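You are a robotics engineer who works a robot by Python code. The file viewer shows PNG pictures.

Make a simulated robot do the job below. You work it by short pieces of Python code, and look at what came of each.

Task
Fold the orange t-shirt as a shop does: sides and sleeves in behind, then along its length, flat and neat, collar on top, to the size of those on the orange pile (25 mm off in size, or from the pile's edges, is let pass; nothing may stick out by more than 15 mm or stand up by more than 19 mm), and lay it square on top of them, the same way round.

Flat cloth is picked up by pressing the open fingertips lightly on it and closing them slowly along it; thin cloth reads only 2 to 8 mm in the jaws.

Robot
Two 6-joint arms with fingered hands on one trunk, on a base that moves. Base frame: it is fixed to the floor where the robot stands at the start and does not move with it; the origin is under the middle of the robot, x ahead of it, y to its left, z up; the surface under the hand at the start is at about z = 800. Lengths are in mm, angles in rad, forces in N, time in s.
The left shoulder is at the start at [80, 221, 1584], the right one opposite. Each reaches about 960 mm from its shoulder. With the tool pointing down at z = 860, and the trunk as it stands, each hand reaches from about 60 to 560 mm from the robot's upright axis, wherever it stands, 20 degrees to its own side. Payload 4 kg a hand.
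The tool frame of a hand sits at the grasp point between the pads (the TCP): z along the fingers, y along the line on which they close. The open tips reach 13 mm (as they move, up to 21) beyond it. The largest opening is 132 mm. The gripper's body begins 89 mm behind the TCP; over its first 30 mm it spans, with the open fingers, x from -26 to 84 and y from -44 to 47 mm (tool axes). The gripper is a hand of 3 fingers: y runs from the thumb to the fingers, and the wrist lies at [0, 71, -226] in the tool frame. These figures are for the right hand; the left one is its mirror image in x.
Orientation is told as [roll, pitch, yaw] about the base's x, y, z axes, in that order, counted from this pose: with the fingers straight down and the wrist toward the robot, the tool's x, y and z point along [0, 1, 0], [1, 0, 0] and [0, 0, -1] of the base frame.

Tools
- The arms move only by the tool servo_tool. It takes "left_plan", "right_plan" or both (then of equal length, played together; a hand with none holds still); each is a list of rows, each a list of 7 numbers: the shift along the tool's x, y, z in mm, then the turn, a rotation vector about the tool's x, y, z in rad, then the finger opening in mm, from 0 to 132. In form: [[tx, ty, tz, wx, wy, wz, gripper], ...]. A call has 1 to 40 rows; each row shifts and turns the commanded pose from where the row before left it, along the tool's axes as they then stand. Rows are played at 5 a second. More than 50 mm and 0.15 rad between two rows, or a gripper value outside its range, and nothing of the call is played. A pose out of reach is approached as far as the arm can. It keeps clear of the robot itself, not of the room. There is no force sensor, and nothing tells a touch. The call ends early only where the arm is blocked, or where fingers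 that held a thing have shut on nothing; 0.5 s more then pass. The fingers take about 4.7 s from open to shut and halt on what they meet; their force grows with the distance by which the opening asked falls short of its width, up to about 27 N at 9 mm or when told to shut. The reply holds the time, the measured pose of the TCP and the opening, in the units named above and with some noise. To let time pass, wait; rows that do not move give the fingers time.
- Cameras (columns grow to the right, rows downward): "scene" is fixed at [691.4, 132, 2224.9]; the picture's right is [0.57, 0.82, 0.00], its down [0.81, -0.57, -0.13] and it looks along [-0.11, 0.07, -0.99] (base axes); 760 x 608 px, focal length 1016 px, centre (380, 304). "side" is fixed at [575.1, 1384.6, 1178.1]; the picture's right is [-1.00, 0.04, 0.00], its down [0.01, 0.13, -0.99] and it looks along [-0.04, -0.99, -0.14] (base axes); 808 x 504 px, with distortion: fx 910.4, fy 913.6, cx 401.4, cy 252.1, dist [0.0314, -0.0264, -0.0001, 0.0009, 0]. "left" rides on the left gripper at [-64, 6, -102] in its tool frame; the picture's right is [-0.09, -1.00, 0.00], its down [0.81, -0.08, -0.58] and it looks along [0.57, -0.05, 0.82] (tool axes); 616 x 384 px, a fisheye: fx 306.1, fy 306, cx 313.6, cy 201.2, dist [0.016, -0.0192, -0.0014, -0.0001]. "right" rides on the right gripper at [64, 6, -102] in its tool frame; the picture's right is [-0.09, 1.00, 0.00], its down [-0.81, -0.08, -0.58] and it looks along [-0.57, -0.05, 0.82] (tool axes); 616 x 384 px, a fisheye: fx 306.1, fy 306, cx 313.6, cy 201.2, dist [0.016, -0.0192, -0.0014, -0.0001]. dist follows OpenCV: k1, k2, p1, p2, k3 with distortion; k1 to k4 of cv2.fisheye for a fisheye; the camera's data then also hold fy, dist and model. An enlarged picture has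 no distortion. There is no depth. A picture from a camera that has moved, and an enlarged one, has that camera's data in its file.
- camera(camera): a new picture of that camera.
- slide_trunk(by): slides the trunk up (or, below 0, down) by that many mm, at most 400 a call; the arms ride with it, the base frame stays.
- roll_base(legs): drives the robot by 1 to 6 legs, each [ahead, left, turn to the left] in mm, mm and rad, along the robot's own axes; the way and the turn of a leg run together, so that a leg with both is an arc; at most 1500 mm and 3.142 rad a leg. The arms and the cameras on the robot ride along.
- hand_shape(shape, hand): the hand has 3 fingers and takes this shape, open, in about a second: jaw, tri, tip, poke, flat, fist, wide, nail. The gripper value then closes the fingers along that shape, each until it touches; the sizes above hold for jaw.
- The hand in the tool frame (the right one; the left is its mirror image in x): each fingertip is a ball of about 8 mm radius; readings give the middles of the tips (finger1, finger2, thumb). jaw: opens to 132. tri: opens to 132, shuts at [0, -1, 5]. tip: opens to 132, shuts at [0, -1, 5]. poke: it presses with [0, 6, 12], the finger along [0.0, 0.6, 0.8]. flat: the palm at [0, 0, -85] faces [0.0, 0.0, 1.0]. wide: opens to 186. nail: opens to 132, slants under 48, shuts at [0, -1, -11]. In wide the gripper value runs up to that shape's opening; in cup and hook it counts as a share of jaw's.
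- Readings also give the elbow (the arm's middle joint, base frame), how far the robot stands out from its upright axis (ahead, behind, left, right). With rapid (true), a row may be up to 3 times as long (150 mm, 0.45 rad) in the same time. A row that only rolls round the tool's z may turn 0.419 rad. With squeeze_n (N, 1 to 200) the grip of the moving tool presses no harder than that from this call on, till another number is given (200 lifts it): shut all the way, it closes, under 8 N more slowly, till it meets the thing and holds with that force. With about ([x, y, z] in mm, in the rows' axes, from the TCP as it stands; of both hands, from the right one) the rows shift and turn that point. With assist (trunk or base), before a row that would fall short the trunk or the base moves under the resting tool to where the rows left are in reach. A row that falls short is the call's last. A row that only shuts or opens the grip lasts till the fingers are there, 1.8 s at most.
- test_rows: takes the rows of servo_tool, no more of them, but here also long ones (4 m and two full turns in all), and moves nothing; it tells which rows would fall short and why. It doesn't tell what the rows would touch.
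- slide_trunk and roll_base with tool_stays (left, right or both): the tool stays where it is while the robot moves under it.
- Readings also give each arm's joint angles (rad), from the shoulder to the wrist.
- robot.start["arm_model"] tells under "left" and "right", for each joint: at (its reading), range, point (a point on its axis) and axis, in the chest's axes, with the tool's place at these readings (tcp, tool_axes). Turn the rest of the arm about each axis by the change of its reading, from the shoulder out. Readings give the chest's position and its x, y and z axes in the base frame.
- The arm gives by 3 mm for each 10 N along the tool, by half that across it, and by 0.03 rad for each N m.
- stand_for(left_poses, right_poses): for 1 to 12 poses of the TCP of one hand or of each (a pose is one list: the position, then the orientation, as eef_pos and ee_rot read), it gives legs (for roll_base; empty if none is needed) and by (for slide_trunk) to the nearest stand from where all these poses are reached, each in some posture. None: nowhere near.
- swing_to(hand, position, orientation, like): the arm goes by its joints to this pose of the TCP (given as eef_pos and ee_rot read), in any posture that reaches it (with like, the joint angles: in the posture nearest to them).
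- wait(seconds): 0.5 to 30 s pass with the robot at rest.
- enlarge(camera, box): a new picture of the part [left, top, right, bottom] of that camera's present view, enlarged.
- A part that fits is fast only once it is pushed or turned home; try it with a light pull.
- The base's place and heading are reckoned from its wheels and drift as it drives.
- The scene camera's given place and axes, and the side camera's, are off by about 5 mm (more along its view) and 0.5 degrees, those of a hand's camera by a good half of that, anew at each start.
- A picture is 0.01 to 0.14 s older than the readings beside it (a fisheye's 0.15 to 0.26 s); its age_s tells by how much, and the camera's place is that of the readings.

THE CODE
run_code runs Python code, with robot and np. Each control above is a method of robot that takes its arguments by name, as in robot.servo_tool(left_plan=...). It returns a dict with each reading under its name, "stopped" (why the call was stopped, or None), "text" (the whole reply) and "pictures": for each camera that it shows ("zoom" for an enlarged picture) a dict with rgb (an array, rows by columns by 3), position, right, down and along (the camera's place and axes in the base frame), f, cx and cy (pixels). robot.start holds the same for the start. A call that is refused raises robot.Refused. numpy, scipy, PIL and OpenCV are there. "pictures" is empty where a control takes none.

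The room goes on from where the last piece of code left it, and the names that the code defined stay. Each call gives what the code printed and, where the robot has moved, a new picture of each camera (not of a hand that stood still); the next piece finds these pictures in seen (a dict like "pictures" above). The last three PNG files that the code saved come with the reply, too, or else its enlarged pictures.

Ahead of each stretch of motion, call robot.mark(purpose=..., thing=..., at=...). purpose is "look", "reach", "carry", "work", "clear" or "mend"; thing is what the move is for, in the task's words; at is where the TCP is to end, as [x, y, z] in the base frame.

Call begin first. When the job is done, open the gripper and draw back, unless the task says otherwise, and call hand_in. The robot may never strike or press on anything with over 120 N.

Request:
begin()

```text
The code runs in /workdir/runs/start0.
t: 0.0
left_eef_pos: [442.3, 593.3, 985.2]
left_ee_rot: [-0.002, 0.002, 0.0]
left_gripper_width: 131.7
left_shape: jaw
left_fingertips: [[-11.9, 74.6, 4.8], [10.8, 74.6, 5.5], [-0.5, -75.1, 4.4]]
left_joint angles: [0.714, 0.562, 0.0, 0.904, -0.475, -1.984, -0.791]
left_elbow: [255.0, 373.0, 1287.0]
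right_eef_pos: [611.6, -299.2, 986.0]
right_ee_rot: [-0.002, -0.002, 0.0]
right_gripper_width: 131.7
right_shape: jaw
right_fingertips: [[11.5, 73.6, 4.4], [-12.0, 74.0, 5.2], [-0.3, -74.5, 4.5]]
right_joint angles: [0.131, 0.737, 0.0, 0.593, -0.094, -2.019, -0.141]
right_elbow: [358.0, -257.0, 1332.0]
trunk travel left (down, up): [-836.0, 4.0]
robot x, y, heading: [0.8, 0.8, 0.002]
stands out: [740.0, 290.0, 650.0, 340.0]
chest position: [5.0, 1.2, 1583.6]
chest axes: [[1.0, 0.0, -0.0032], [0.0, 1.0, -0.0008], [0.0032, 0.0008, 1.0]]
at 0 s; pictures: scene, right, left, side
```

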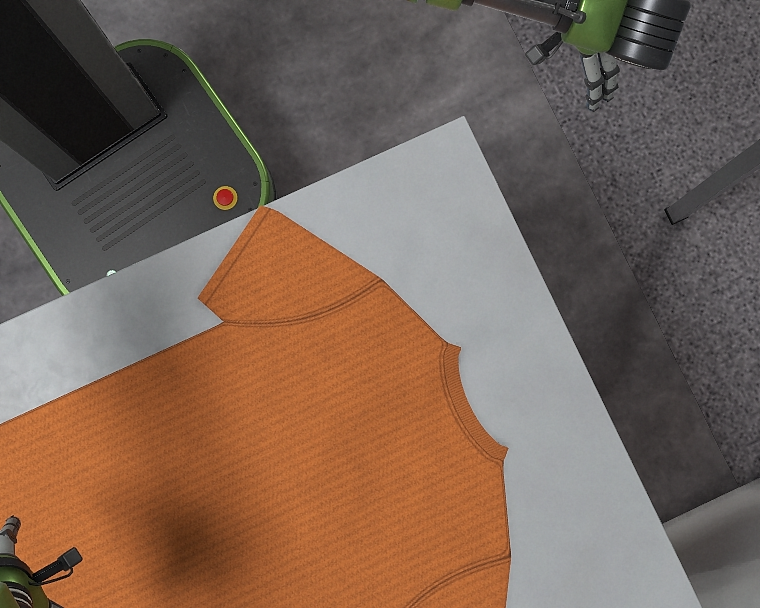

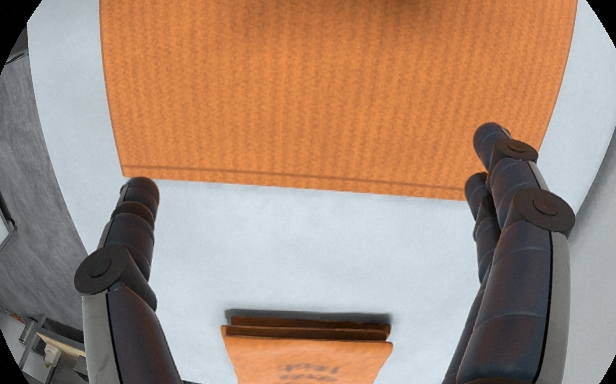

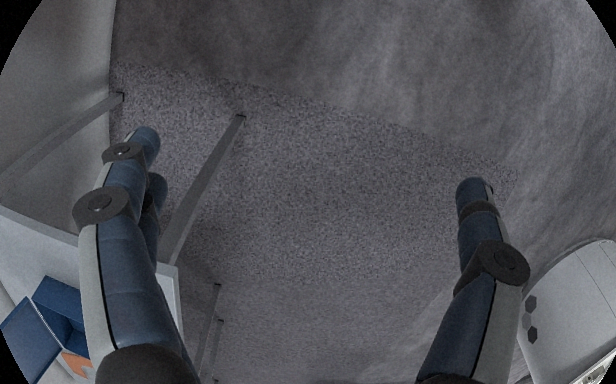

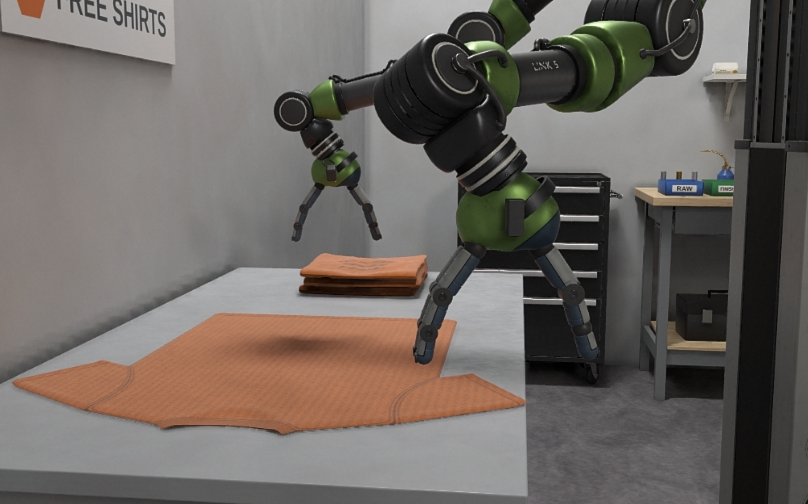

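```python
import json
s=robot.start
print(s.keys())
for k,v in s.items():
    if k not in('pictures','text'): print(k, v)
for c,p in s['pictures'].items():
    print(c,{k:(v if k!='rgb' else v.shape) for k,v in p.items()})
r=robot.enlarge(camera='side',box=[270,230,470,320])
print(r['text'])
print({k:(v if k!='rgb' else v.shape) for k,v in r['pictures']['zoom'].items()})
r2=robot.enlarge(camera='right',box=[190,280,420,384])
print({k:(v if k!='rgb' else v.shape) for k,v in r2['pictures']['zoom'].items()})
```

```text
dict_keys(['stopped', 'text', 't', 'left_eef_pos', 'left_ee_rot', 'left_gripper_width', 'left_shape', 'left_fingertips', 'left_joint angles', 'left_elbow', 'right_eef_pos', 'right_ee_rot', 'right_gripper_width', 'right_shape', 'right_fingertips', 'right_joint angles', 'right_elbow', 'trunk travel left (down, up)', 'robot x, y, heading', 'stands out', 'chest position', 'chest axes', 'pictures', 'arm_model'])
stopped None
t 0.0
left_eef_pos [442.3, 593.3, 985.2]
left_ee_rot [-0.002, 0.002, 0.0]
left_gripper_width 131.7
left_shape jaw
left_fingertips [[-11.9, 74.6, 4.8], [10.8, 74.6, 5.5], [-0.5, -75.1, 4.4]]
left_joint angles [0.714, 0.562, 0.0, 0.904, -0.475, -1.984, -0.791]
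left_elbow [255.0, 373.0, 1287.0]
right_eef_pos [611.6, -299.2, 986.0]
right_ee_rot [-0.002, -0.002, 0.0]
right_gripper_width 131.7
right_shape jaw
right_fingertips [[11.5, 73.6, 4.4], [-12.0, 74.0, 5.2], [-0.3, -74.5, 4.5]]
right_joint angles [0.131, 0.737, 0.0, 0.593, -0.094, -2.019, -0.141]
right_elbow [358.0, -257.0, 1332.0]
trunk travel left (down, up) [-836.0, 4.0]
robot x, y, heading [0.8, 0.8, 0.002]
stands out [740.0, 290.0, 650.0, 340.0]
chest position [5.0, 1.2, 1583.6]
chest axes [[1.0, 0.0, -0.0032], [0.0, 1.0, -0.0008], [0.0032, 0.0008, 1.0]]
arm_model {'left': {'at': [0.71367, 0.562, 0.0, 0.90338, -0.4756, -1.98392, -0.79063], 'range': [[-1.8675, 1.8675], [-1.15192, 2.16421], [0.0, 0.0], [0.03491, 2.56563], [-2.86234, 2.86234], [-2.00713, 2.00713], [-3.00197, 3.00197]], 'point': [[74.7, 219.5, 104.2], [75.0, 219.6, 0.5], [120.6, 258.9, -94.5], [251.3, 371.7, -295.9], [330.7, 440.3, -344.8], [505.6, 591.8, -368.6], [460.9, 591.8, -422.5]], 'axis': [[-0.0032, -0.0008, 1.0], [0.6546, -0.756, 0.0015], [0.0, 0.0, 0.0], [0.6546, -0.756, 0.0015], [-0.7521, -0.6511, 0.1023], [0.547, -0.7032, -0.4542], [0.6387, -0.0002, 0.7695]], 'slides': [False, False, False, False, False, False, False], 'tcp': [436.1, 591.8, -594.6], 'tool_axes': [[0.0, 1.0, 0.0003], [1.0, 0.0, 0.0054], [0.0054, 0.0003, -1.0]]}, 'right': {'at': [0.13107, 0.73723, 0.0, 0.59411, -0.09407, -2.01935, -0.14155], 'range': [[-1.8675, 1.8675], [-1.15192, 2.16421], [0.0, 0.0], [0.03491, 2.56563], [-2.86234, 2.86234], [-2.00713, 2.00713], [-3.00197, 3.00197]], 'point': [[74.7, -222.1, 103.8], [75.0, -222.1, 0.2], [150.2, -231.9, -82.8], [353.6, -258.5, -251.0], [450.3, -271.2, -313.5], [674.5, -300.7, -368.0], [629.8, -300.7, -421.9]], 'axis': [[0.0032, 0.0008, -1.0], [-0.1307, -0.9914, -0.0012], [0.0, 0.0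, 0.0], [-0.1307, -0.9914, -0.0012], [0.9639, -0.1268, -0.2341], [-0.1084, -0.99, 0.0901], [-0.6372, -0.0004, -0.7707]], 'slides': [False, False, False, False, False, False, False], 'tcp': [605.4, -300.7, -594.1], 'tool_axes': [[-0.0003, 1.0, -0.0003], [1.0, 0.0003, 0.0073], [0.0073, -0.0003, -1.0]]}}
scene {'position': array([ 691.4,  132. , 2224.9]), 'right': array([0.5732, 0.8194, 0.    ]), 'down': array([ 0.8126, -0.5684, -0.1288]), 'along': array([-0.1056,  0.0739, -0.9917]), 'f': 1015.6, 'cx': 380.0, 'cy': 304.0, 'age_s': 0.091, 'rgb': (608, 760, 3)}
right {'position': array([ 617.5, -235.1, 1087.3]), 'right': array([ 0.9957, -0.0924,  0.0011]), 'down': array([-0.0761, -0.8136,  0.5763]), 'along': array([-0.0523, -0.5739, -0.8172]), 'f': 306.1, 'cx': 313.6, 'cy': 201.2, 'fy': 306.0, 'dist': array([ 0.016 , -0.0192, -0.0014, -0.0001]), 'model': 'fisheye', 'age_s': 0.212, 'rgb': (384, 616, 3)}
left {'position': array([ 449. ,  529.7, 1087.9]), 'right': array([-9.957e-01, -9.280e-02,  8.000e-04]), 'down': array([-0.0755,  0.8152,  0.5742]), 'along': array([-0.054 ,  0.5718, -0.8187]), 'f': 306.1, 'cx': 313.6, 'cy': 201.2, 'fy': 306.0, 'dist': array([ 0.016 , -0.0192, -0.0014, -0.0001]), 'model': 'fisheye', 'age_s': 0.213, 'rgb': (384, 616, 3)}
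side {'position': array([ 575.1, 1384.6, 1178.1]), 'right': array([-0.999,  0.045,  0.   ]), 'down': array([ 0.0061,  0.1349, -0.9908]), 'along': array([-0.0446, -0.9898, -0.135 ]), 'f': 910.4, 'cx': 401.4, 'cy': 252.1, 'fy': 913.6, 'dist': array([ 0.0314, -0.0264, -0.0001,  0.0009,  0.    ]), 'model': 'radial', 'age_s': 0.05, 'rgb': (504, 808, 3)}
4.04 times; it has an f, cx and cy of its own
{'position': array([ 575.1, 1384.6, 1178.1]), 'right': array([-0.999,  0.045,  0.   ]), 'down': array([ 0.0061,  0.1349, -0.9908]), 'along': array([-0.0446, -0.9898, -0.135 ]), 'f': 3679.7, 'cx': 530.8, 'cy': 160.9, 'age_s': 0.05, 'rgb': (507, 808, 3)}
{'position': array([ 617.5, -235.1, 1087.3]), 'right': array([ 0.9957, -0.0924,  0.0011]), 'down': array([-0.0761, -0.8136,  0.5763]), 'along': array([-0.0523, -0.5739, -0.8172]), 'f': 681.2, 'cx': 333.7, 'cy': -28.8, 'age_s': 0.212, 'rgb': (616, 616, 3)}
at 0 s; pictures: 002_zoom.png, 003_zoom.png
```

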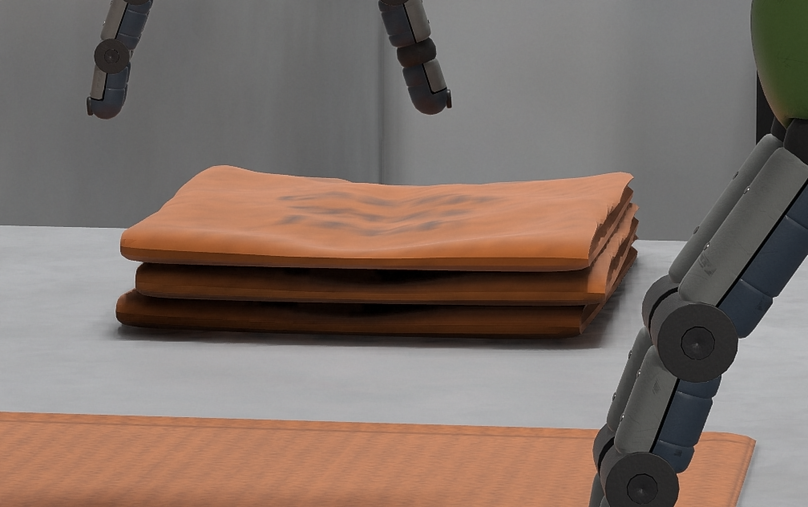

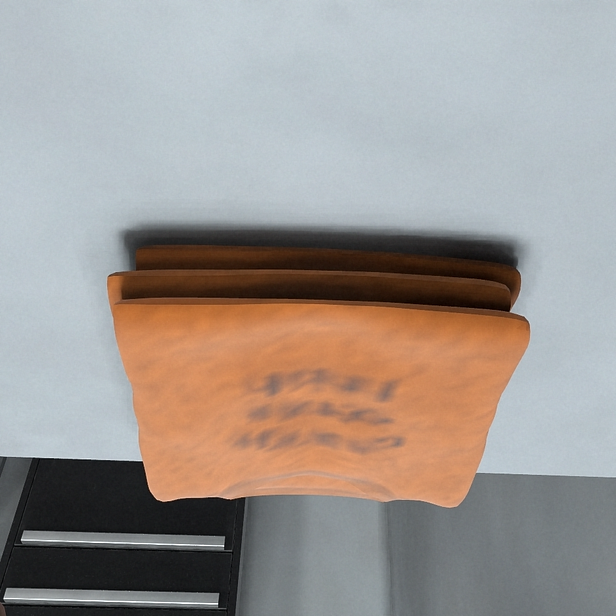

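```python
import cv2
from PIL import Image, ImageDraw
from scipy.spatial.transform import Rotation as Rot
def proj(p,P):
    P=np.asarray(P,float); d=P-p['position']
    x=d@p['right']; y=d@p['down']; z=d@p['along']
    f=p['f']; fy=p.get('fy',f); m=p.get('model')
    if m=='fisheye':
        r=np.hypot(x,y); th=np.arctan2(r,z); k=p['dist']
        td=th*(1+k[0]*th**2+k[1]*th**4+k[2]*th**6+k[3]*th**8)
        sc=td/np.maximum(r,1e-9); u=x*sc; v=y*sc
        u=np.where(th>1.45,1e3,u)
    else:
        u=x/z; v=y/z
        if m=='radial':
            k=p['dist']; r2=u*u+v*v; c=1+k[0]*r2+k[1]*r2*r2+k[4]*r2**3
            u,v=u*c+2*k[2]*u*v+k[3]*(r2+2*u*u), v*c+k[2]*(r2+2*v*v)+2*k[3]*u*v
            u=np.where(r2>1.2,1e3,u)
        u=np.where(z<=0,1e3,u)
    return np.stack([u*f+p['cx'],v*fy+p['cy']],-1)
def ray(p,uv):
    f=p['f']; fy=p.get('fy',f); m=p.get('model')
    u=(uv[0]-p['cx'])/f; v=(uv[1]-p['cy'])/fy
    if m=='fisheye':
        td=np.hypot(u,v); th=td; k=p['dist']
        for i in range(30): th=td/(1+k[0]*th**2+k[1]*th**4+k[2]*th**6+k[3]*th**8)
        d=np.array([u/td*np.sin(th),v/td*np.sin(th),np.cos(th)])
    else:
        if m=='radial':
            u,v=cv2.undistortPoints(np.array([[[u,v]]]),np.eye(3),np.array(p['dist']))[0,0]
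        d=np.array([u,v,1.])
    d=d[0]*p['right']+d[1]*p['down']+d[2]*p['along']
    return d/np.linalg.norm(d)
def bp(p,uv,z=800):
    d=ray(p,uv); return p['position']+d*(z-p['position'][2])/d[2]
def tri(*obs):
    A=np.zeros((3,3)); b=np.zeros(3)
    for p,uv in obs:
        d=ray(p,uv); M=np.eye(3)-np.outer(d,d); A+=M; b+=M@p['position']
    X=np.linalg.solve(A,b)
    return X,[float(np.linalg.norm(np.cross(X-p['position'],ray(p,uv)))) for p,uv in obs]
def ortho(p,xr=(250,1150),yr=(-1000,550),z=800,s=0.8,grid=100,name=None):
    # picture: up = +x, left = +y
    W=int((yr[1]-yr[0])*s); H=int((xr[1]-xr[0])*s)
    Y,X=np.meshgrid(yr[1]-np.arange(W)/s, xr[1]-np.arange(H)/s)
    uv=proj(p,np.stack([X,Y,np.full_like(X,z)],-1)).astype(np.float32)
    im=cv2.remap(p['rgb'],uv[...,0],uv[...,1],cv2.INTER_CUBIC)
    im=Image.fromarray(im); d=ImageDraw.Draw(im,'RGBA')
    if grid:
        for x in range(int(np.ceil(xr[0]/grid))*grid,int(xr[1])+1,grid):
            d.line([(0,(xr[1]-x)*s),(W,(xr[1]-x)*s)],fill=(0,255,255,70)); d.text((2,(xr[1]-x)*s),str(x),fill=(0,60,255,255))
        for y in range(int(np.ceil(yr[0]/grid))*grid,int(yr[1])+1,grid):
            d.line([((yr[1]-y)*s,0),((yr[1]-y)*s,H)],fill=(0,255,255,70)); d.text(((yr[1]-y)*s+2,2),str(y),fill=(0,60,255,255))
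    if name: im.save(name)
    return im
P0=robot.start['pictures']
for c in ['scene','side','right']:
    ortho(P0[c],name=f'o_{c}.png')
```

```text
at 0 s; pictures: o_scene.png, o_side.png, o_right.png
```

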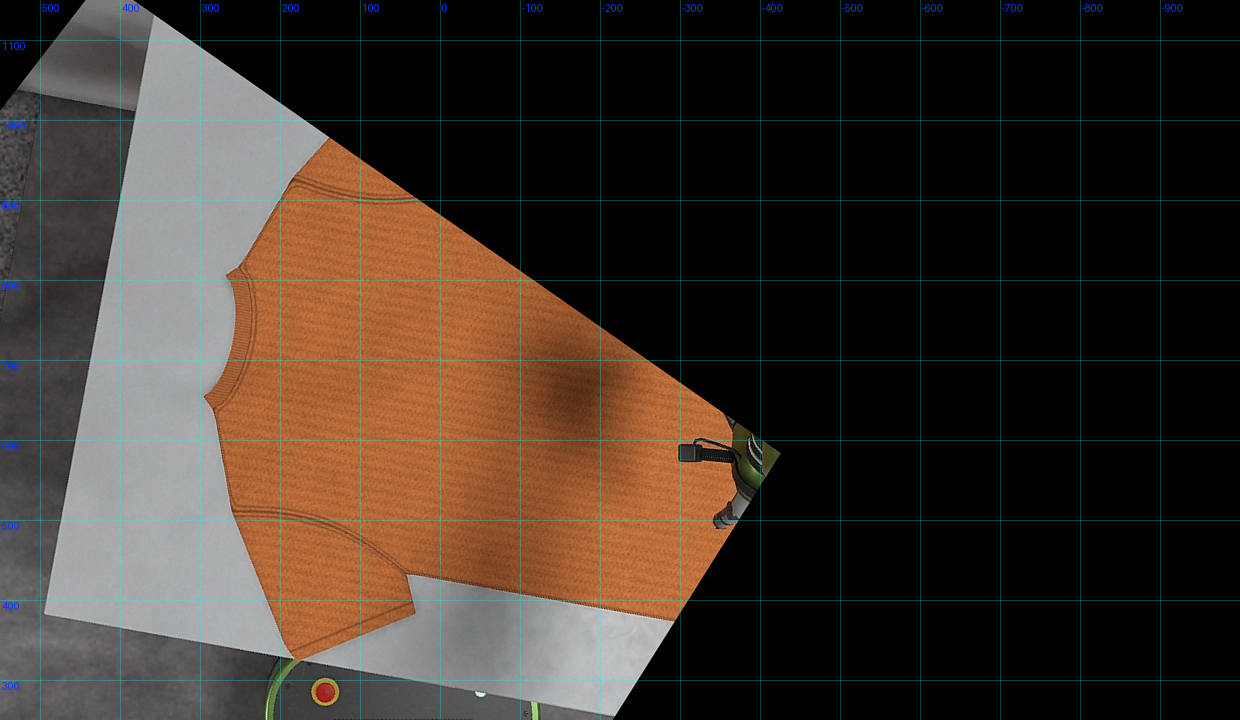

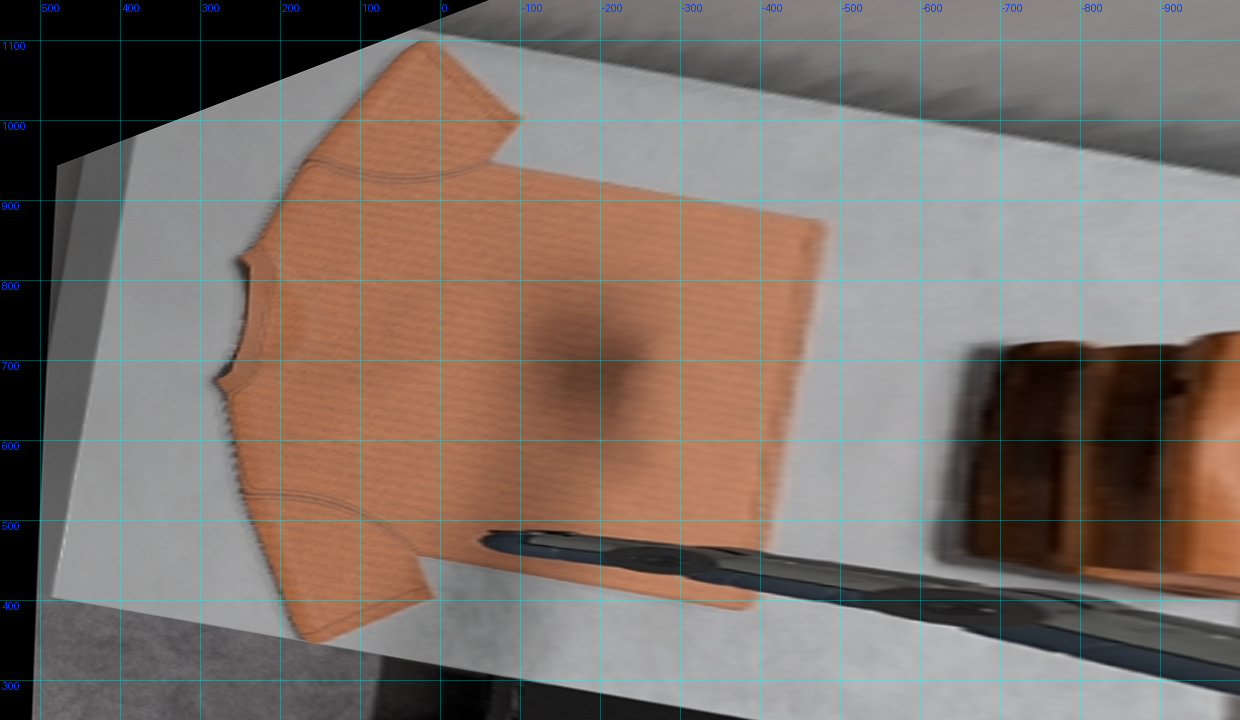

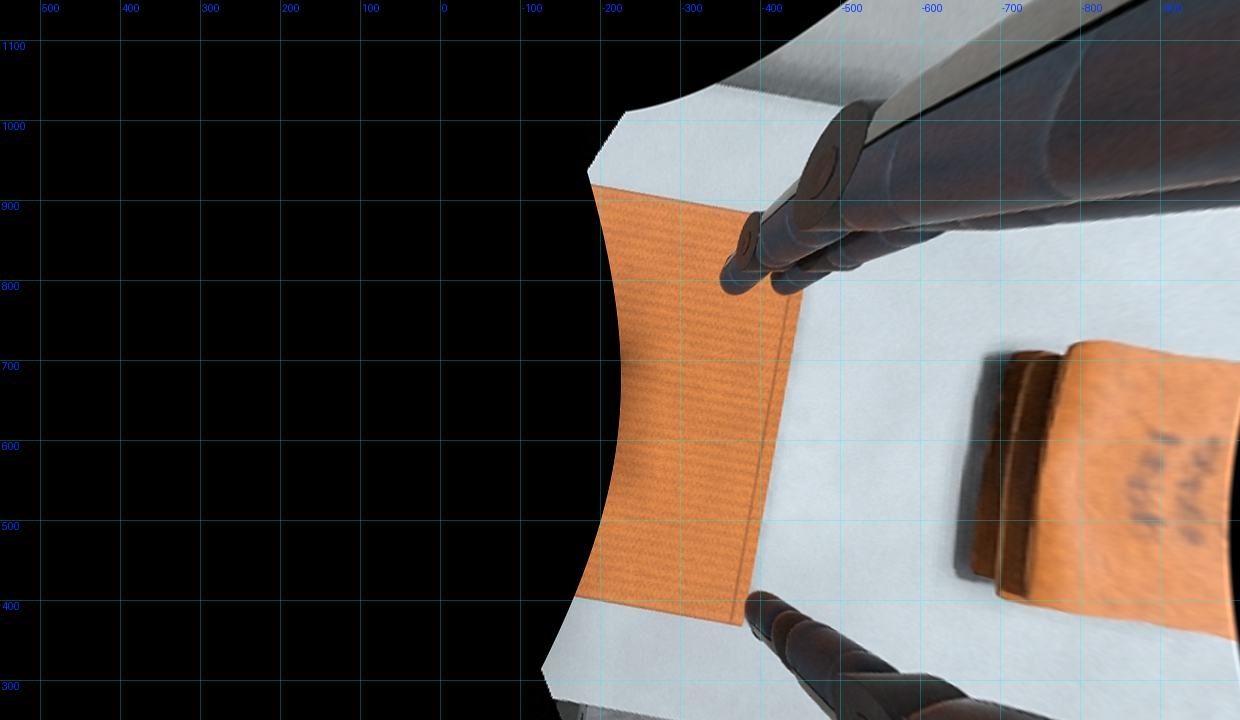

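```python
Z={}
Z['collar']=robot.enlarge(camera='side',box=[150,380,310,460])['pictures']['zoom']
Z['sleeve']=robot.enlarge(camera='side',box=[380,350,540,440])['pictures']['zoom']
Z['pile']=robot.enlarge(camera='side',box=[293,240,433,310])['pictures']['zoom']
Z['pileR']=r2['pictures']['zoom']
```

```text
at 0 s; pictures: 004_zoom.png, 005_zoom.png, 006_zoom.png
```

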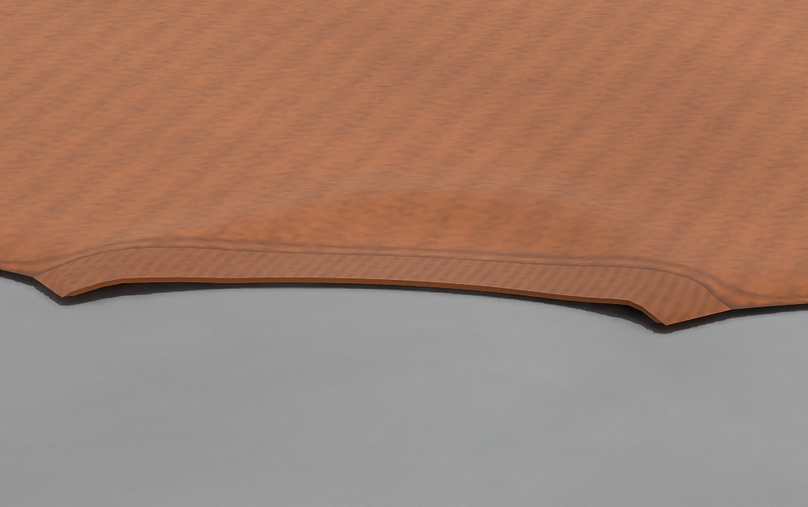

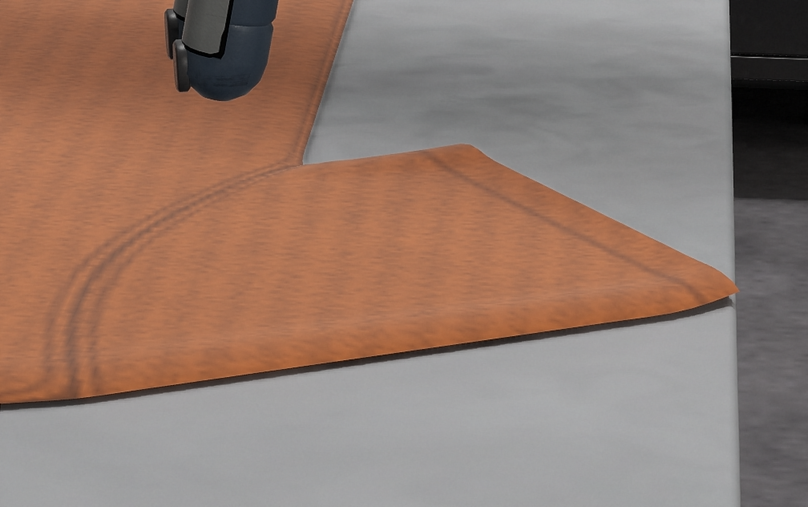

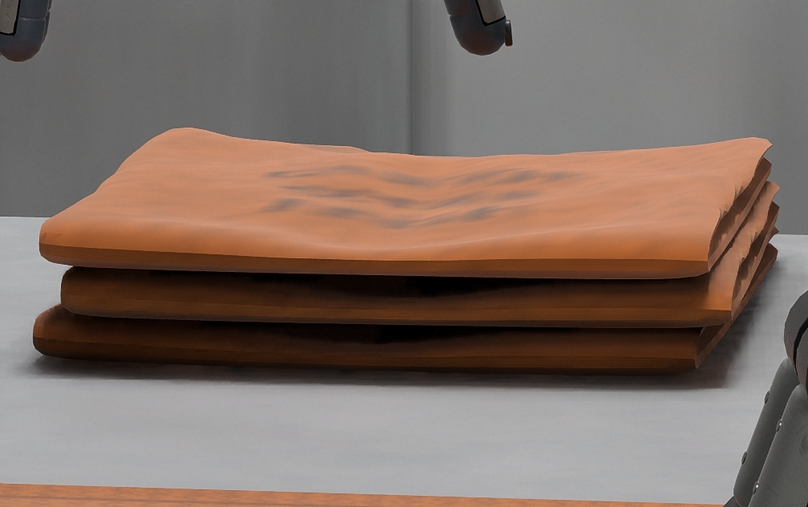

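```python
Z['s1']=robot.enlarge(camera='scene',box=[180,100,530,380])['pictures']['zoom']
Z['s2']=robot.enlarge(camera='scene',box=[330,330,680,608])['pictures']['zoom']
Z['s3']=robot.enlarge(camera='scene',box=[510,0,680,136])['pictures']['zoom']
```

```text
at 0 s; pictures: 007_zoom.png, 008_zoom.png, 009_zoom.png
```

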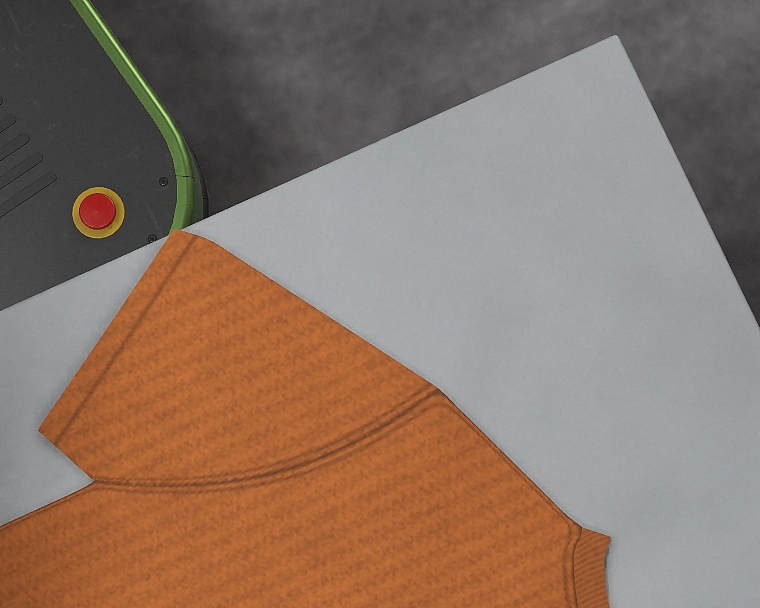

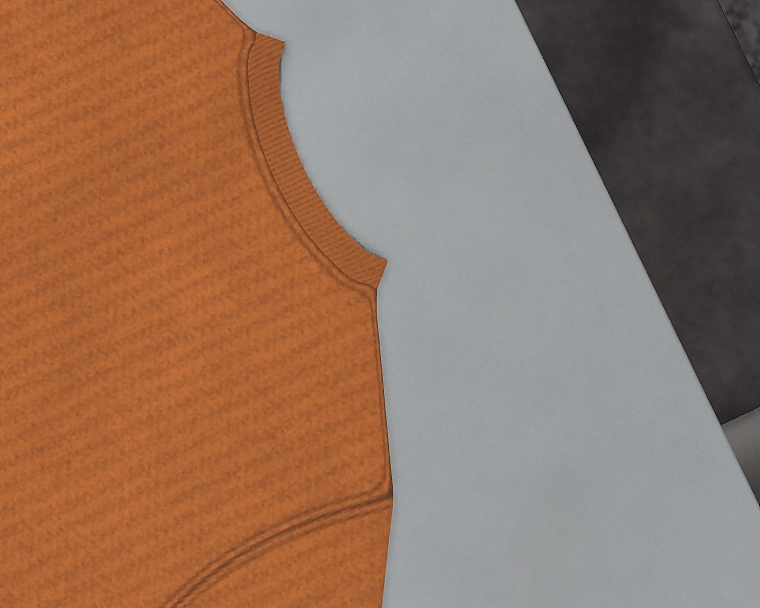

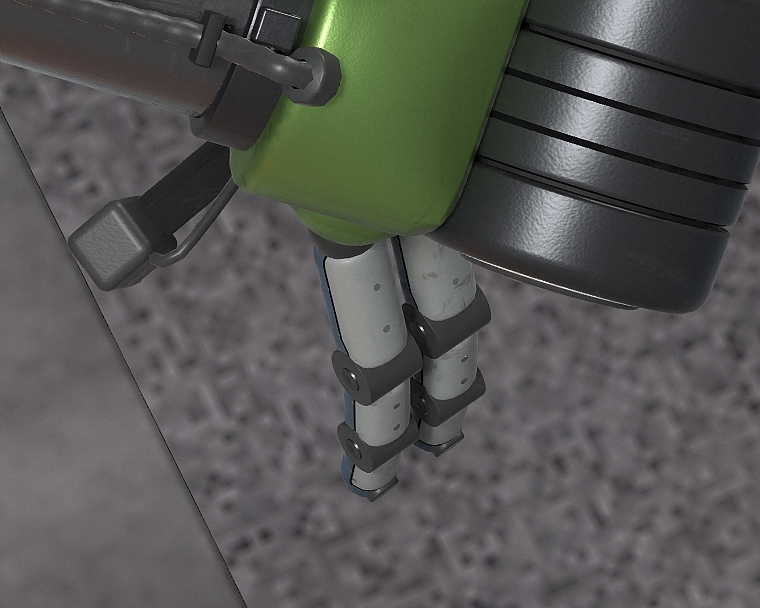

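```python
Z['d1']=robot.enlarge(camera='side',box=[0,290,270,450])['pictures']['zoom']
Z['d2']=robot.enlarge(camera='side',box=[370,310,640,504])['pictures']['zoom']
Z['r1']=robot.enlarge(camera='right',box=[60,20,560,384])['pictures']['zoom']
```

```text
at 0 s; pictures: 010_zoom.png, 011_zoom.png, 012_zoom.png
```

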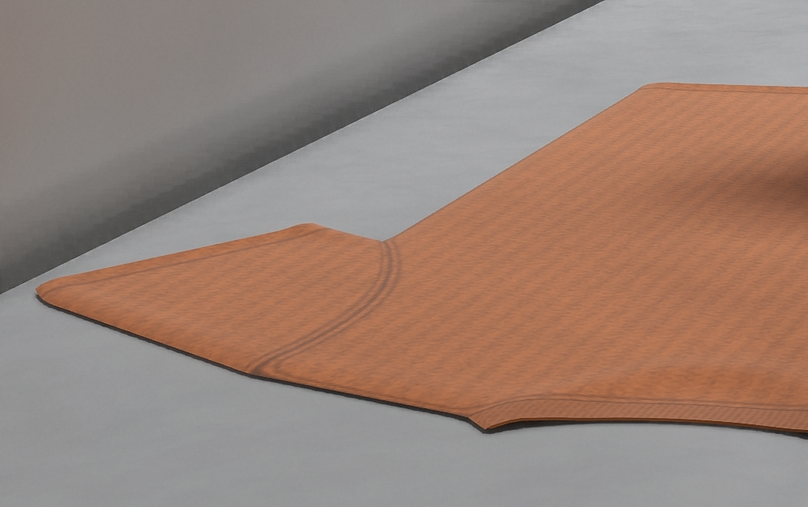

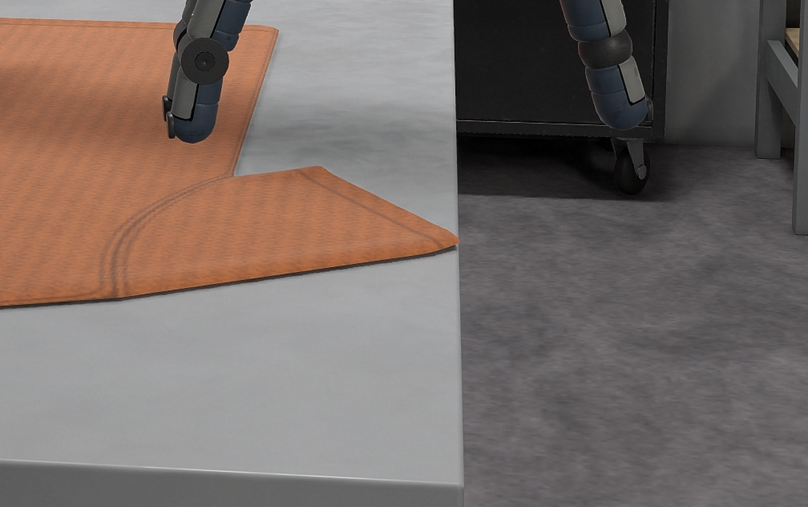

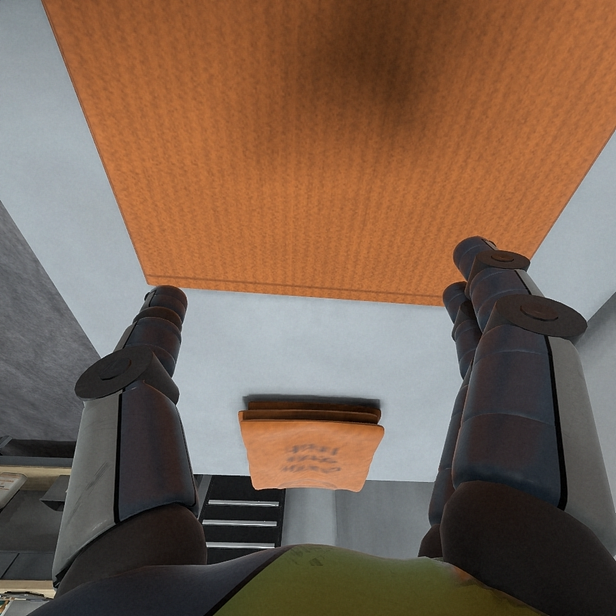

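```python
from scipy.optimize import least_squares
Z['pile0']=r['pictures']['zoom']
camof={'s1':'scene','s2':'scene','s3':'scene','d1':'side','d2':'side','collar':'side','sleeve':'side','pile':'side','pile0':'side','r1':'right','pileR':'right'}
def corr(p,c):
    q=dict(p); R=Rot.from_rotvec(c[3:6]).as_matrix()
    q['position']=p['position']+c[:3]
    for k in('right','down','along'): q[k]=R@(p[k]/np.linalg.norm(p[k]))
    return q
obs={ 'T':(0,[('s1',(617,35)),('d2',(463,485))]),
 'nsl':(5,[('s1',(175,229)),('d2',(459,240))]),
 'nsl2':(6,[('s1',(38,431)),('d2',(322,167))]),
 'narm':(4,[('s1',(94,481)),('d2',(234,176))]),
 'nsh':(3,[('s1',(440,389)),('d2',(116,297))]),
 'ncol':(3,[('s1',(611,537)),('s2',(285,42)),('collar',(665,324))]),
 'fcol':(3,[('s2',(387,261)),('collar',(63,296))]),
 'fsh':(3,[('s2',(393,494)),('d1',(252,374))]),
 'nhem':(4,[('r1',(148,284)),('d2',(279,28))]),
 'pn':(None,[('pileR',(113,311)),('pile',(708,262))]),
 'pf':(None,[('pileR',(530,325)),('pile',(40,238))]),
 'pn0':(None,[('pileR',(136,250)),('pile',(696,360))]),
 'pf0':(None,[('pileR',(520,275)),('pile',(34,340))]),
 'pcn':(None,[('pileR',(157,499)),('pile',(770,142))]),
 'pcf':(None,[('pileR',(455,506)),('pile',(180,129))]),
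}
def tcp_R(rot):
    return Rot.from_euler('xyz',rot).as_matrix()@np.array([[0,1,0],[1,0,0],[0,0,-1.]]).T
def tipW(s,h,i): return np.array(s[h+'_eef_pos'])+tcp_R(s[h+'_ee_rot'])@np.array(s[h+'_fingertips'][i])
s=robot.start
known=[(tipW(s,'left',0),'s3',(366,478),12),(tipW(s,'left',1),'s3',(432,432),12),(tipW(s,'left',1),'d2',(193,119),4),(tipW(s,'left',2),'d2',(624,104),4),
       (tipW(s,'right',0),'pile0',(107,100),3),(tipW(s,'right',2),'pile0',(431,95),3)]
names=list(obs); cams=['scene','side','right']
X0=[tri(*[(Z[k],uv) for k,uv in obs[n][1]])[0] for n in names]
def res(v):
    C={c:v[6*i:6*i+6] for i,c in enumerate(cams)}; zt=v[18]; X=v[19:].reshape(-1,3); R=[]
    for c in cams:
        k=0.55 if c=='right' else 1
        R+=list(C[c][:3]/(5*k))+list(C[c][3:]/(0.007*k))
    R.append((zt-800)/3)
    for n,x in zip(names,X):
        if obs[n][0] is not None: R.append((x[2]-zt-obs[n][0])/1.0)
        for k,uv in obs[n][1]: R+=list((proj(corr(Z[k],C[camof[k]]),x)-uv)/(2 if n[0]!='p' else 6))
    for x,k,uv,sg in known: R+=list((proj(corr(Z[k],C[camof[k]]),x)-uv)/sg)
    return np.array(R)
sol=least_squares(res,np.r_[np.zeros(18),800,np.ravel(X0)],x_scale='jac')
v=sol.x; CC={c:v[6*i:6*i+6] for i,c in enumerate(cams)}
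np.set_printoptions(precision=4,suppress=True,linewidth=160)
print(sol.cost,CC,v[18])
TH=np.radians(-10.1)
def toT(P,th=None):
    th=TH if th is None else th; P=np.asarray(P,float); c,s_=np.cos(th),np.sin(th)
    return np.stack([c*P[...,0]+s_*P[...,1],-s_*P[...,0]+c*P[...,1],P[...,2]],-1)
def toB(P): return toT(P,-TH)
for n,x in zip(names,v[19:].reshape(-1,3)): print(n,x.round(1),toT(x).round(1))
sd=corr(Z['d1'],CC['side'])
for n,uv in [('fhem',(648,83)),('farm',(383,241)),('fsl2',(312,224)),('fsl',(36,291))]: print(n,toT(bp(sd,uv,v[18]+5)).round(1))
```

```text
7.769910819243203 {'scene': array([ 1.3151, -0.9883, -0.8001, -0.0043, -0.008 , -0.0007]), 'side': array([ 0.8778,  0.0135, -3.2331, -0.0035,  0.003 , -0.005 ]), 'right': array([ 1.0572, -0.2255, -2.3153,  0.0019, -0.0012,  0.0007])} 800.3243959667002
T [398.9 486.9 800.8] [307.4 549.3 800.8]
nsl [341.2 172.2 805.3] [305.7 229.4 805.3]
nsl2 [397.4  25.  805.8] [386.8  94.3 805.8]
narm [447.9  36.1 804.1] [434.6 114.1 804.1]
nsh [526.4 254.  803.4] [473.7 342.4 803.4]
ncol [668.5 288.9 803.5] [607.5 401.6 803.5]
fcol [820.1 260.7 803.4] [761.6 400.5 803.4]
fsh [940.1 178.8 803.1] [894.2 340.9 803.1]
nhem [ 376.6 -373.4  804.5] [ 436.2 -301.6  804.5]
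pn [ 439.7 -652.6  849.4] [ 547.3 -565.4  849.4]
pf [ 704.9 -690.1  853.8] [ 815.  -555.8  853.8]
pn0 [ 445.2 -648.   810.5] [ 551.9 -559.9  810.5]
pf0 [ 708.8 -705.7  809.9] [ 821.6 -570.5  809.9]
pcn [ 392.  -963.4  853.9] [ 554.8 -879.8  853.9]
pcf [  659.8 -1006.1   854.9] [ 826.  -874.8  854.9]
fhem [ 929.2 -307.4  805.3]
farm [930.3 119.4 805.3]
fsl2 [983.4  90.3 805.3]
fsl [1058.6  234.8  805.3]
at 0 s; pictures: none, as the robot has not moved
```

```python
import time
AM=robot.start['arm_model']
def fk(h,q,full=False):
    m=AM[h]; R=np.eye(3); t=np.zeros(3); pts=[]
    for i in range(7):
        p=np.array(m['point'][i]); pts.append(R@p+t)
        if i==2: continue
        ax=np.array(m['axis'][i]); ax=ax/np.linalg.norm(ax)
        Ri=Rot.from_rotvec(ax*(q[i]-m['at'][i])).as_matrix()
        t=R@(p-Ri@p)+t; R=R@Ri
    P=R@np.array(m['tcp'])+t; A=R@np.array(m['tool_axes']).T
    return (P,A,np.array(pts)) if full else (P,A)
IDX=[0,1,3,4,5,6]
def ik(h,P,A,q0):
    rg=np.array(AM[h]['range'])[IDX]
    def f(x):
        q=np.zeros(7); q[IDX]=x; p,a=fk(h,q)
        return np.r_[p-P,300*Rot.from_matrix(a@A.T).as_rotvec()]
    x0=np.clip(np.array(q0)[IDX],rg[:,0]+1e-3,rg[:,1]-1e-3)
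    so=least_squares(f,x0,bounds=(rg[:,0],rg[:,1]),max_nfev=60)
    q=np.zeros(7); q[IDX]=so.x
    return q,np.linalg.norm(so.fun)
sc=corr(P0['scene'],CC['scene'])
for z in (150,250,300,350):
    print(z,'button',bp(sc,(225,197),z).round(),'corner',bp(sc,(271,190),z).round(),'side',bp(sc,(240,125),z).round(),'rside',bp(sc,(30,240),z).round(),'rs2',bp(sc,(66,292),z).round(),'back',bp(sc,(120,47),z).round(),'col',bp(sc,(165,115),z).round(),bp(sc,(55,187),z).round())
sdc=corr(P0['side'],CC['side'])
for uv in [(735,150),(725,480),(755,100)]:
    d=ray(sdc,uv); print(uv,[(sdc['position']+d*(y-sdc['position'][1])/d[1]).round() for y in(100,-100)])
R0=np.array([[0,1,0],[1,0,0],[0,0,-1.]]).T
def ori(yaw=0,pitch=0,roll=0):
    # in the table frame; degrees
    return Rot.from_euler('xyz',[roll,pitch,yaw],degrees=True).as_matrix()@R0
def eul(A): return Rot.from_matrix(A@R0.T).as_euler('xyz')
RT=Rot.from_euler('z',TH).as_matrix()
for pitch in (0,-20,-35):
    L=[list(toB([1030,230,810]))+list(eul(RT@ori(0,pitch)))]; Rr=[list(toB([925,-280,810]))+list(eul(RT@ori(0,pitch)))]
    try:
        o=robot.stand_for(left_poses=L,right_poses=Rr); print(pitch,o['text'] if o else o)
    except Exception as e: print(e)
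```

```text
150 button [120. 141. 150.] corner [162. 228. 150.] side [ 10. 253. 150.] rside [ -37. -241.  150.] rs2 [  97. -239.  150.] back [-277.  140.  150.] col [-99. 136. 150.] [-101. -137.  150.]
250 button [147. 141. 250.] corner [188. 223. 250.] side [ 43. 247. 250.] rside [  -2. -223.  250.] rs2 [ 126. -221.  250.] back [-231.  140.  250.] col [-61. 136. 250.] [ -63. -125.  250.]
300 button [161. 140. 300.] corner [201. 221. 300.] side [ 59. 244. 300.] rside [  16. -214.  300.] rs2 [ 140. -212.  300.] back [-207.  139.  300.] col [-42. 136. 300.] [ -44. -118.  300.]
350 button [175. 140. 350.] corner [213. 219. 350.] side [ 76. 241. 350.] rside [  34. -205.  350.] rs2 [ 155. -203.  350.] back [-184.  139.  350.] col [-22. 135. 350.] [ -25. -112.  350.]
(735, 150) [array([  36.,  100., 1149.]), array([ -48., -100., 1145.])]
(725, 480) [array([ 27., 100., 660.]), array([ -59., -100.,  580.])]
(755, 100) [array([  11.,  100., 1219.]), array([ -76., -100., 1225.])]
0 legs: None
by: None
-20 legs: None
by: None
-35 legs: [[300.0, 0.0, 0.0], [0.0, 0.0, -0.262]]
by: -300.0
at 0 s; pictures: scene, side
```

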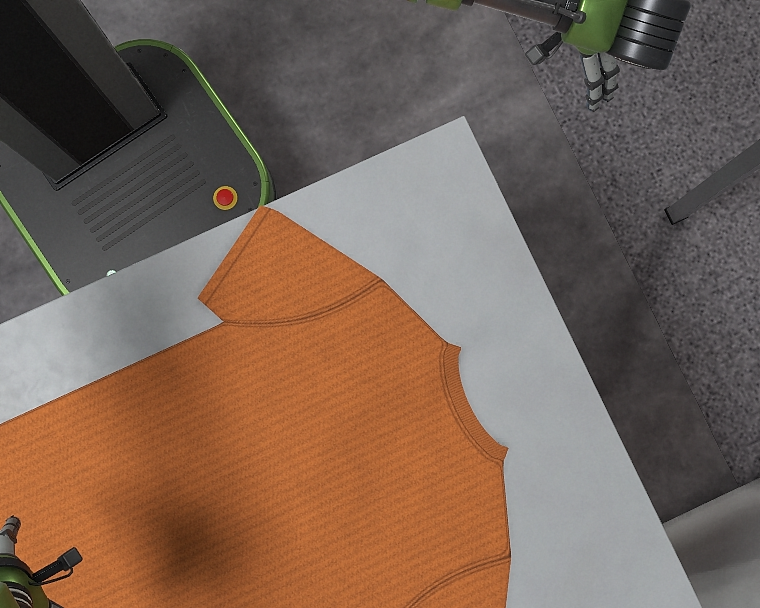

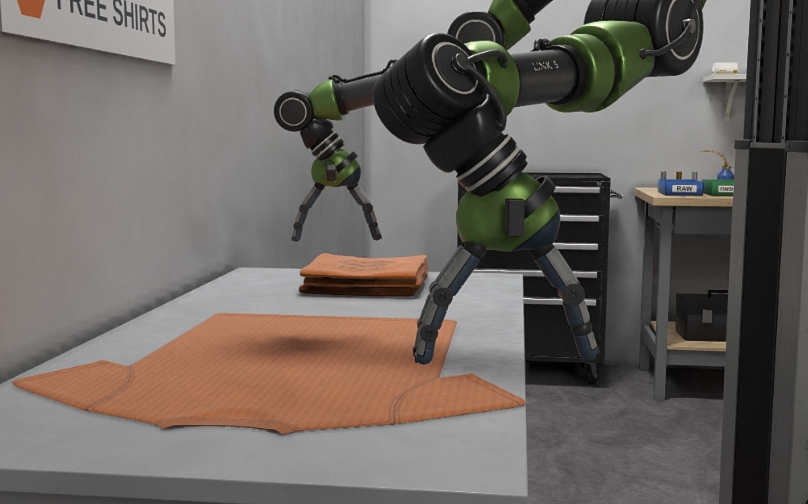

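```python
def ikm(h,P,A,seeds=None):
    best=None
    sg=1
    for q0 in seeds or [[0.1,0.7,0,0.6,0,-1.5,0],[0.1,0.7,0,0.8,0,-1.0,1.6],[0.1,0.7,0,0.8,0,-1.0,-1.6],[0.1,0.7,0,0.8,0.5,-1.0,2.8],[0.1,0.7,0,0.8,-0.5,-1.0,-2.8]]:
        q,e=ik(h,P,A,q0)
        if best is None or e<best[1]: best=(q,e)
        if e<0.5: break
    return best
t0=time.time()
for zc in (1450,1300,1180):
  for yaw,pitch,roll in [(0,0,0),(0,-20,0),(90,0,0),(-90,0,0),(150,0,0),(-150,0,0),(90,0,25),(-90,0,-25)]:
    A=ori(yaw,pitch,roll); ok=[]
    for x in range(150,1000,50):
        q,e=ikm('left',np.array([x-5,220,810-zc]),A)
        if e<1: ok.append(x); qq=q
    print(zc,yaw,pitch,roll,'z',A[:,2].round(2),(ok[0],ok[-1],len(ok),qq.round(2)) if ok else None)
print(time.time()-t0)
```

```text
1450 0 0 0 z [ 0.  0. -1.] (600, 600, 1, array([ 0.  ,  0.85,  0.  ,  0.21,  0.  , -1.77, -0.  ]))
1450 0 -20 0 z [ 0.34  0.   -0.94] (150, 650, 11, array([ 0.  ,  0.56,  0.  ,  0.8 ,  0.  , -1.71, -0.  ]))
1450 90 0 0 z [ 0.  0. -1.] (150, 650, 11, array([ 0.12,  0.66,  0.  ,  0.58,  0.7 , -1.4 ,  1.27]))
1450 -90 0 0 z [ 0.  0. -1.] (150, 650, 11, array([-0.12,  0.66,  0.  ,  0.58, -0.7 , -1.4 , -1.27]))
1450 150 0 0 z [ 0.  0. -1.] (150, 700, 12, array([ 0.06,  0.58,  0.  ,  0.73,  0.53, -0.78,  2.27]))
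1450 -150 0 0 z [ 0.  0. -1.] (150, 700, 12, array([-0.06,  0.58,  0.  ,  0.73, -0.53, -0.78, -2.27]))
1450 90 0 25 z [-0.42  0.   -0.91] (250, 550, 7, array([ 0.12,  0.72,  0.  ,  0.41,  0.64, -1.64,  1.48]))
1450 -90 0 -25 z [-0.42 -0.   -0.91] (250, 550, 7, array([-0.12,  0.72,  0.  ,  0.41, -0.64, -1.64, -1.48]))
1300 0 0 0 z [ 0.  0. -1.] None
1300 0 -20 0 z [ 0.34  0.   -0.94] (750, 750, 1, array([ 0.  ,  0.91,  0.  ,  0.61,  0.  , -1.87, -0.  ]))
1300 90 0 0 z [ 0.  0. -1.] (500, 700, 5, array([ 0.11,  0.73,  0.  ,  0.91,  0.7 , -1.7 ,  1.53]))
1300 -90 0 0 z [ 0.  0. -1.] (500, 700, 5, array([-0.11,  0.73,  0.  ,  0.91,  2.44,  1.7 ,  1.61]))
1300 150 0 0 z [ 0.  0. -1.] (250, 800, 12, array([ 0.05,  0.92,  0.  ,  0.55,  0.46, -0.92,  2.39]))
1300 -150 0 0 z [ 0.  0. -1.] (250, 800, 12, array([-0.05,  0.92,  0.  ,  0.55, -0.46, -0.92, -2.39]))
1300 90 0 25 z [-0.42  0.   -0.91] (600, 600, 1, array([ 0.11,  0.72,  0.  ,  0.87,  0.72, -1.99,  1.79]))
1300 -90 0 -25 z [-0.42 -0.   -0.91] (600, 600, 1, array([-0.11,  0.72,  0.  ,  0.87, -0.72, -1.99, -1.79]))
1180 0 0 0 z [ 0.  0. -1.] None
1180 0 -20 0 z [ 0.34  0.   -0.94] (800, 800, 1, array([ 0.  ,  1.28,  0.  ,  0.21,  0.  , -1.84, -0.  ]))
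1180 90 0 0 z [ 0.  0. -1.] (700, 750, 2, array([ 0.11,  0.97,  0.  ,  0.81,  0.72, -1.8 ,  1.63]))
1180 -90 0 0 z [ 0.  0. -1.] (700, 750, 2, array([-0.1 ,  0.97,  0.  ,  0.81, -0.71, -1.8 , -1.63]))
1180 150 0 0 z [ 0.  0. -1.] (400, 800, 9, array([ 0.05,  0.91,  0.  ,  0.93,  0.38, -1.25,  2.55]))
1180 -150 0 0 z [ 0.  0. -1.] (400, 800, 9, array([-0.05,  0.91,  0.  ,  0.93, -0.38, -1.25, -2.55]))
1180 90 0 25 z [-0.42  0.   -0.91] None
1180 -90 0 -25 z [-0.42 -0.   -0.91] None
27.07319712638855
at 0 s; pictures: none, as the robot has not moved
```

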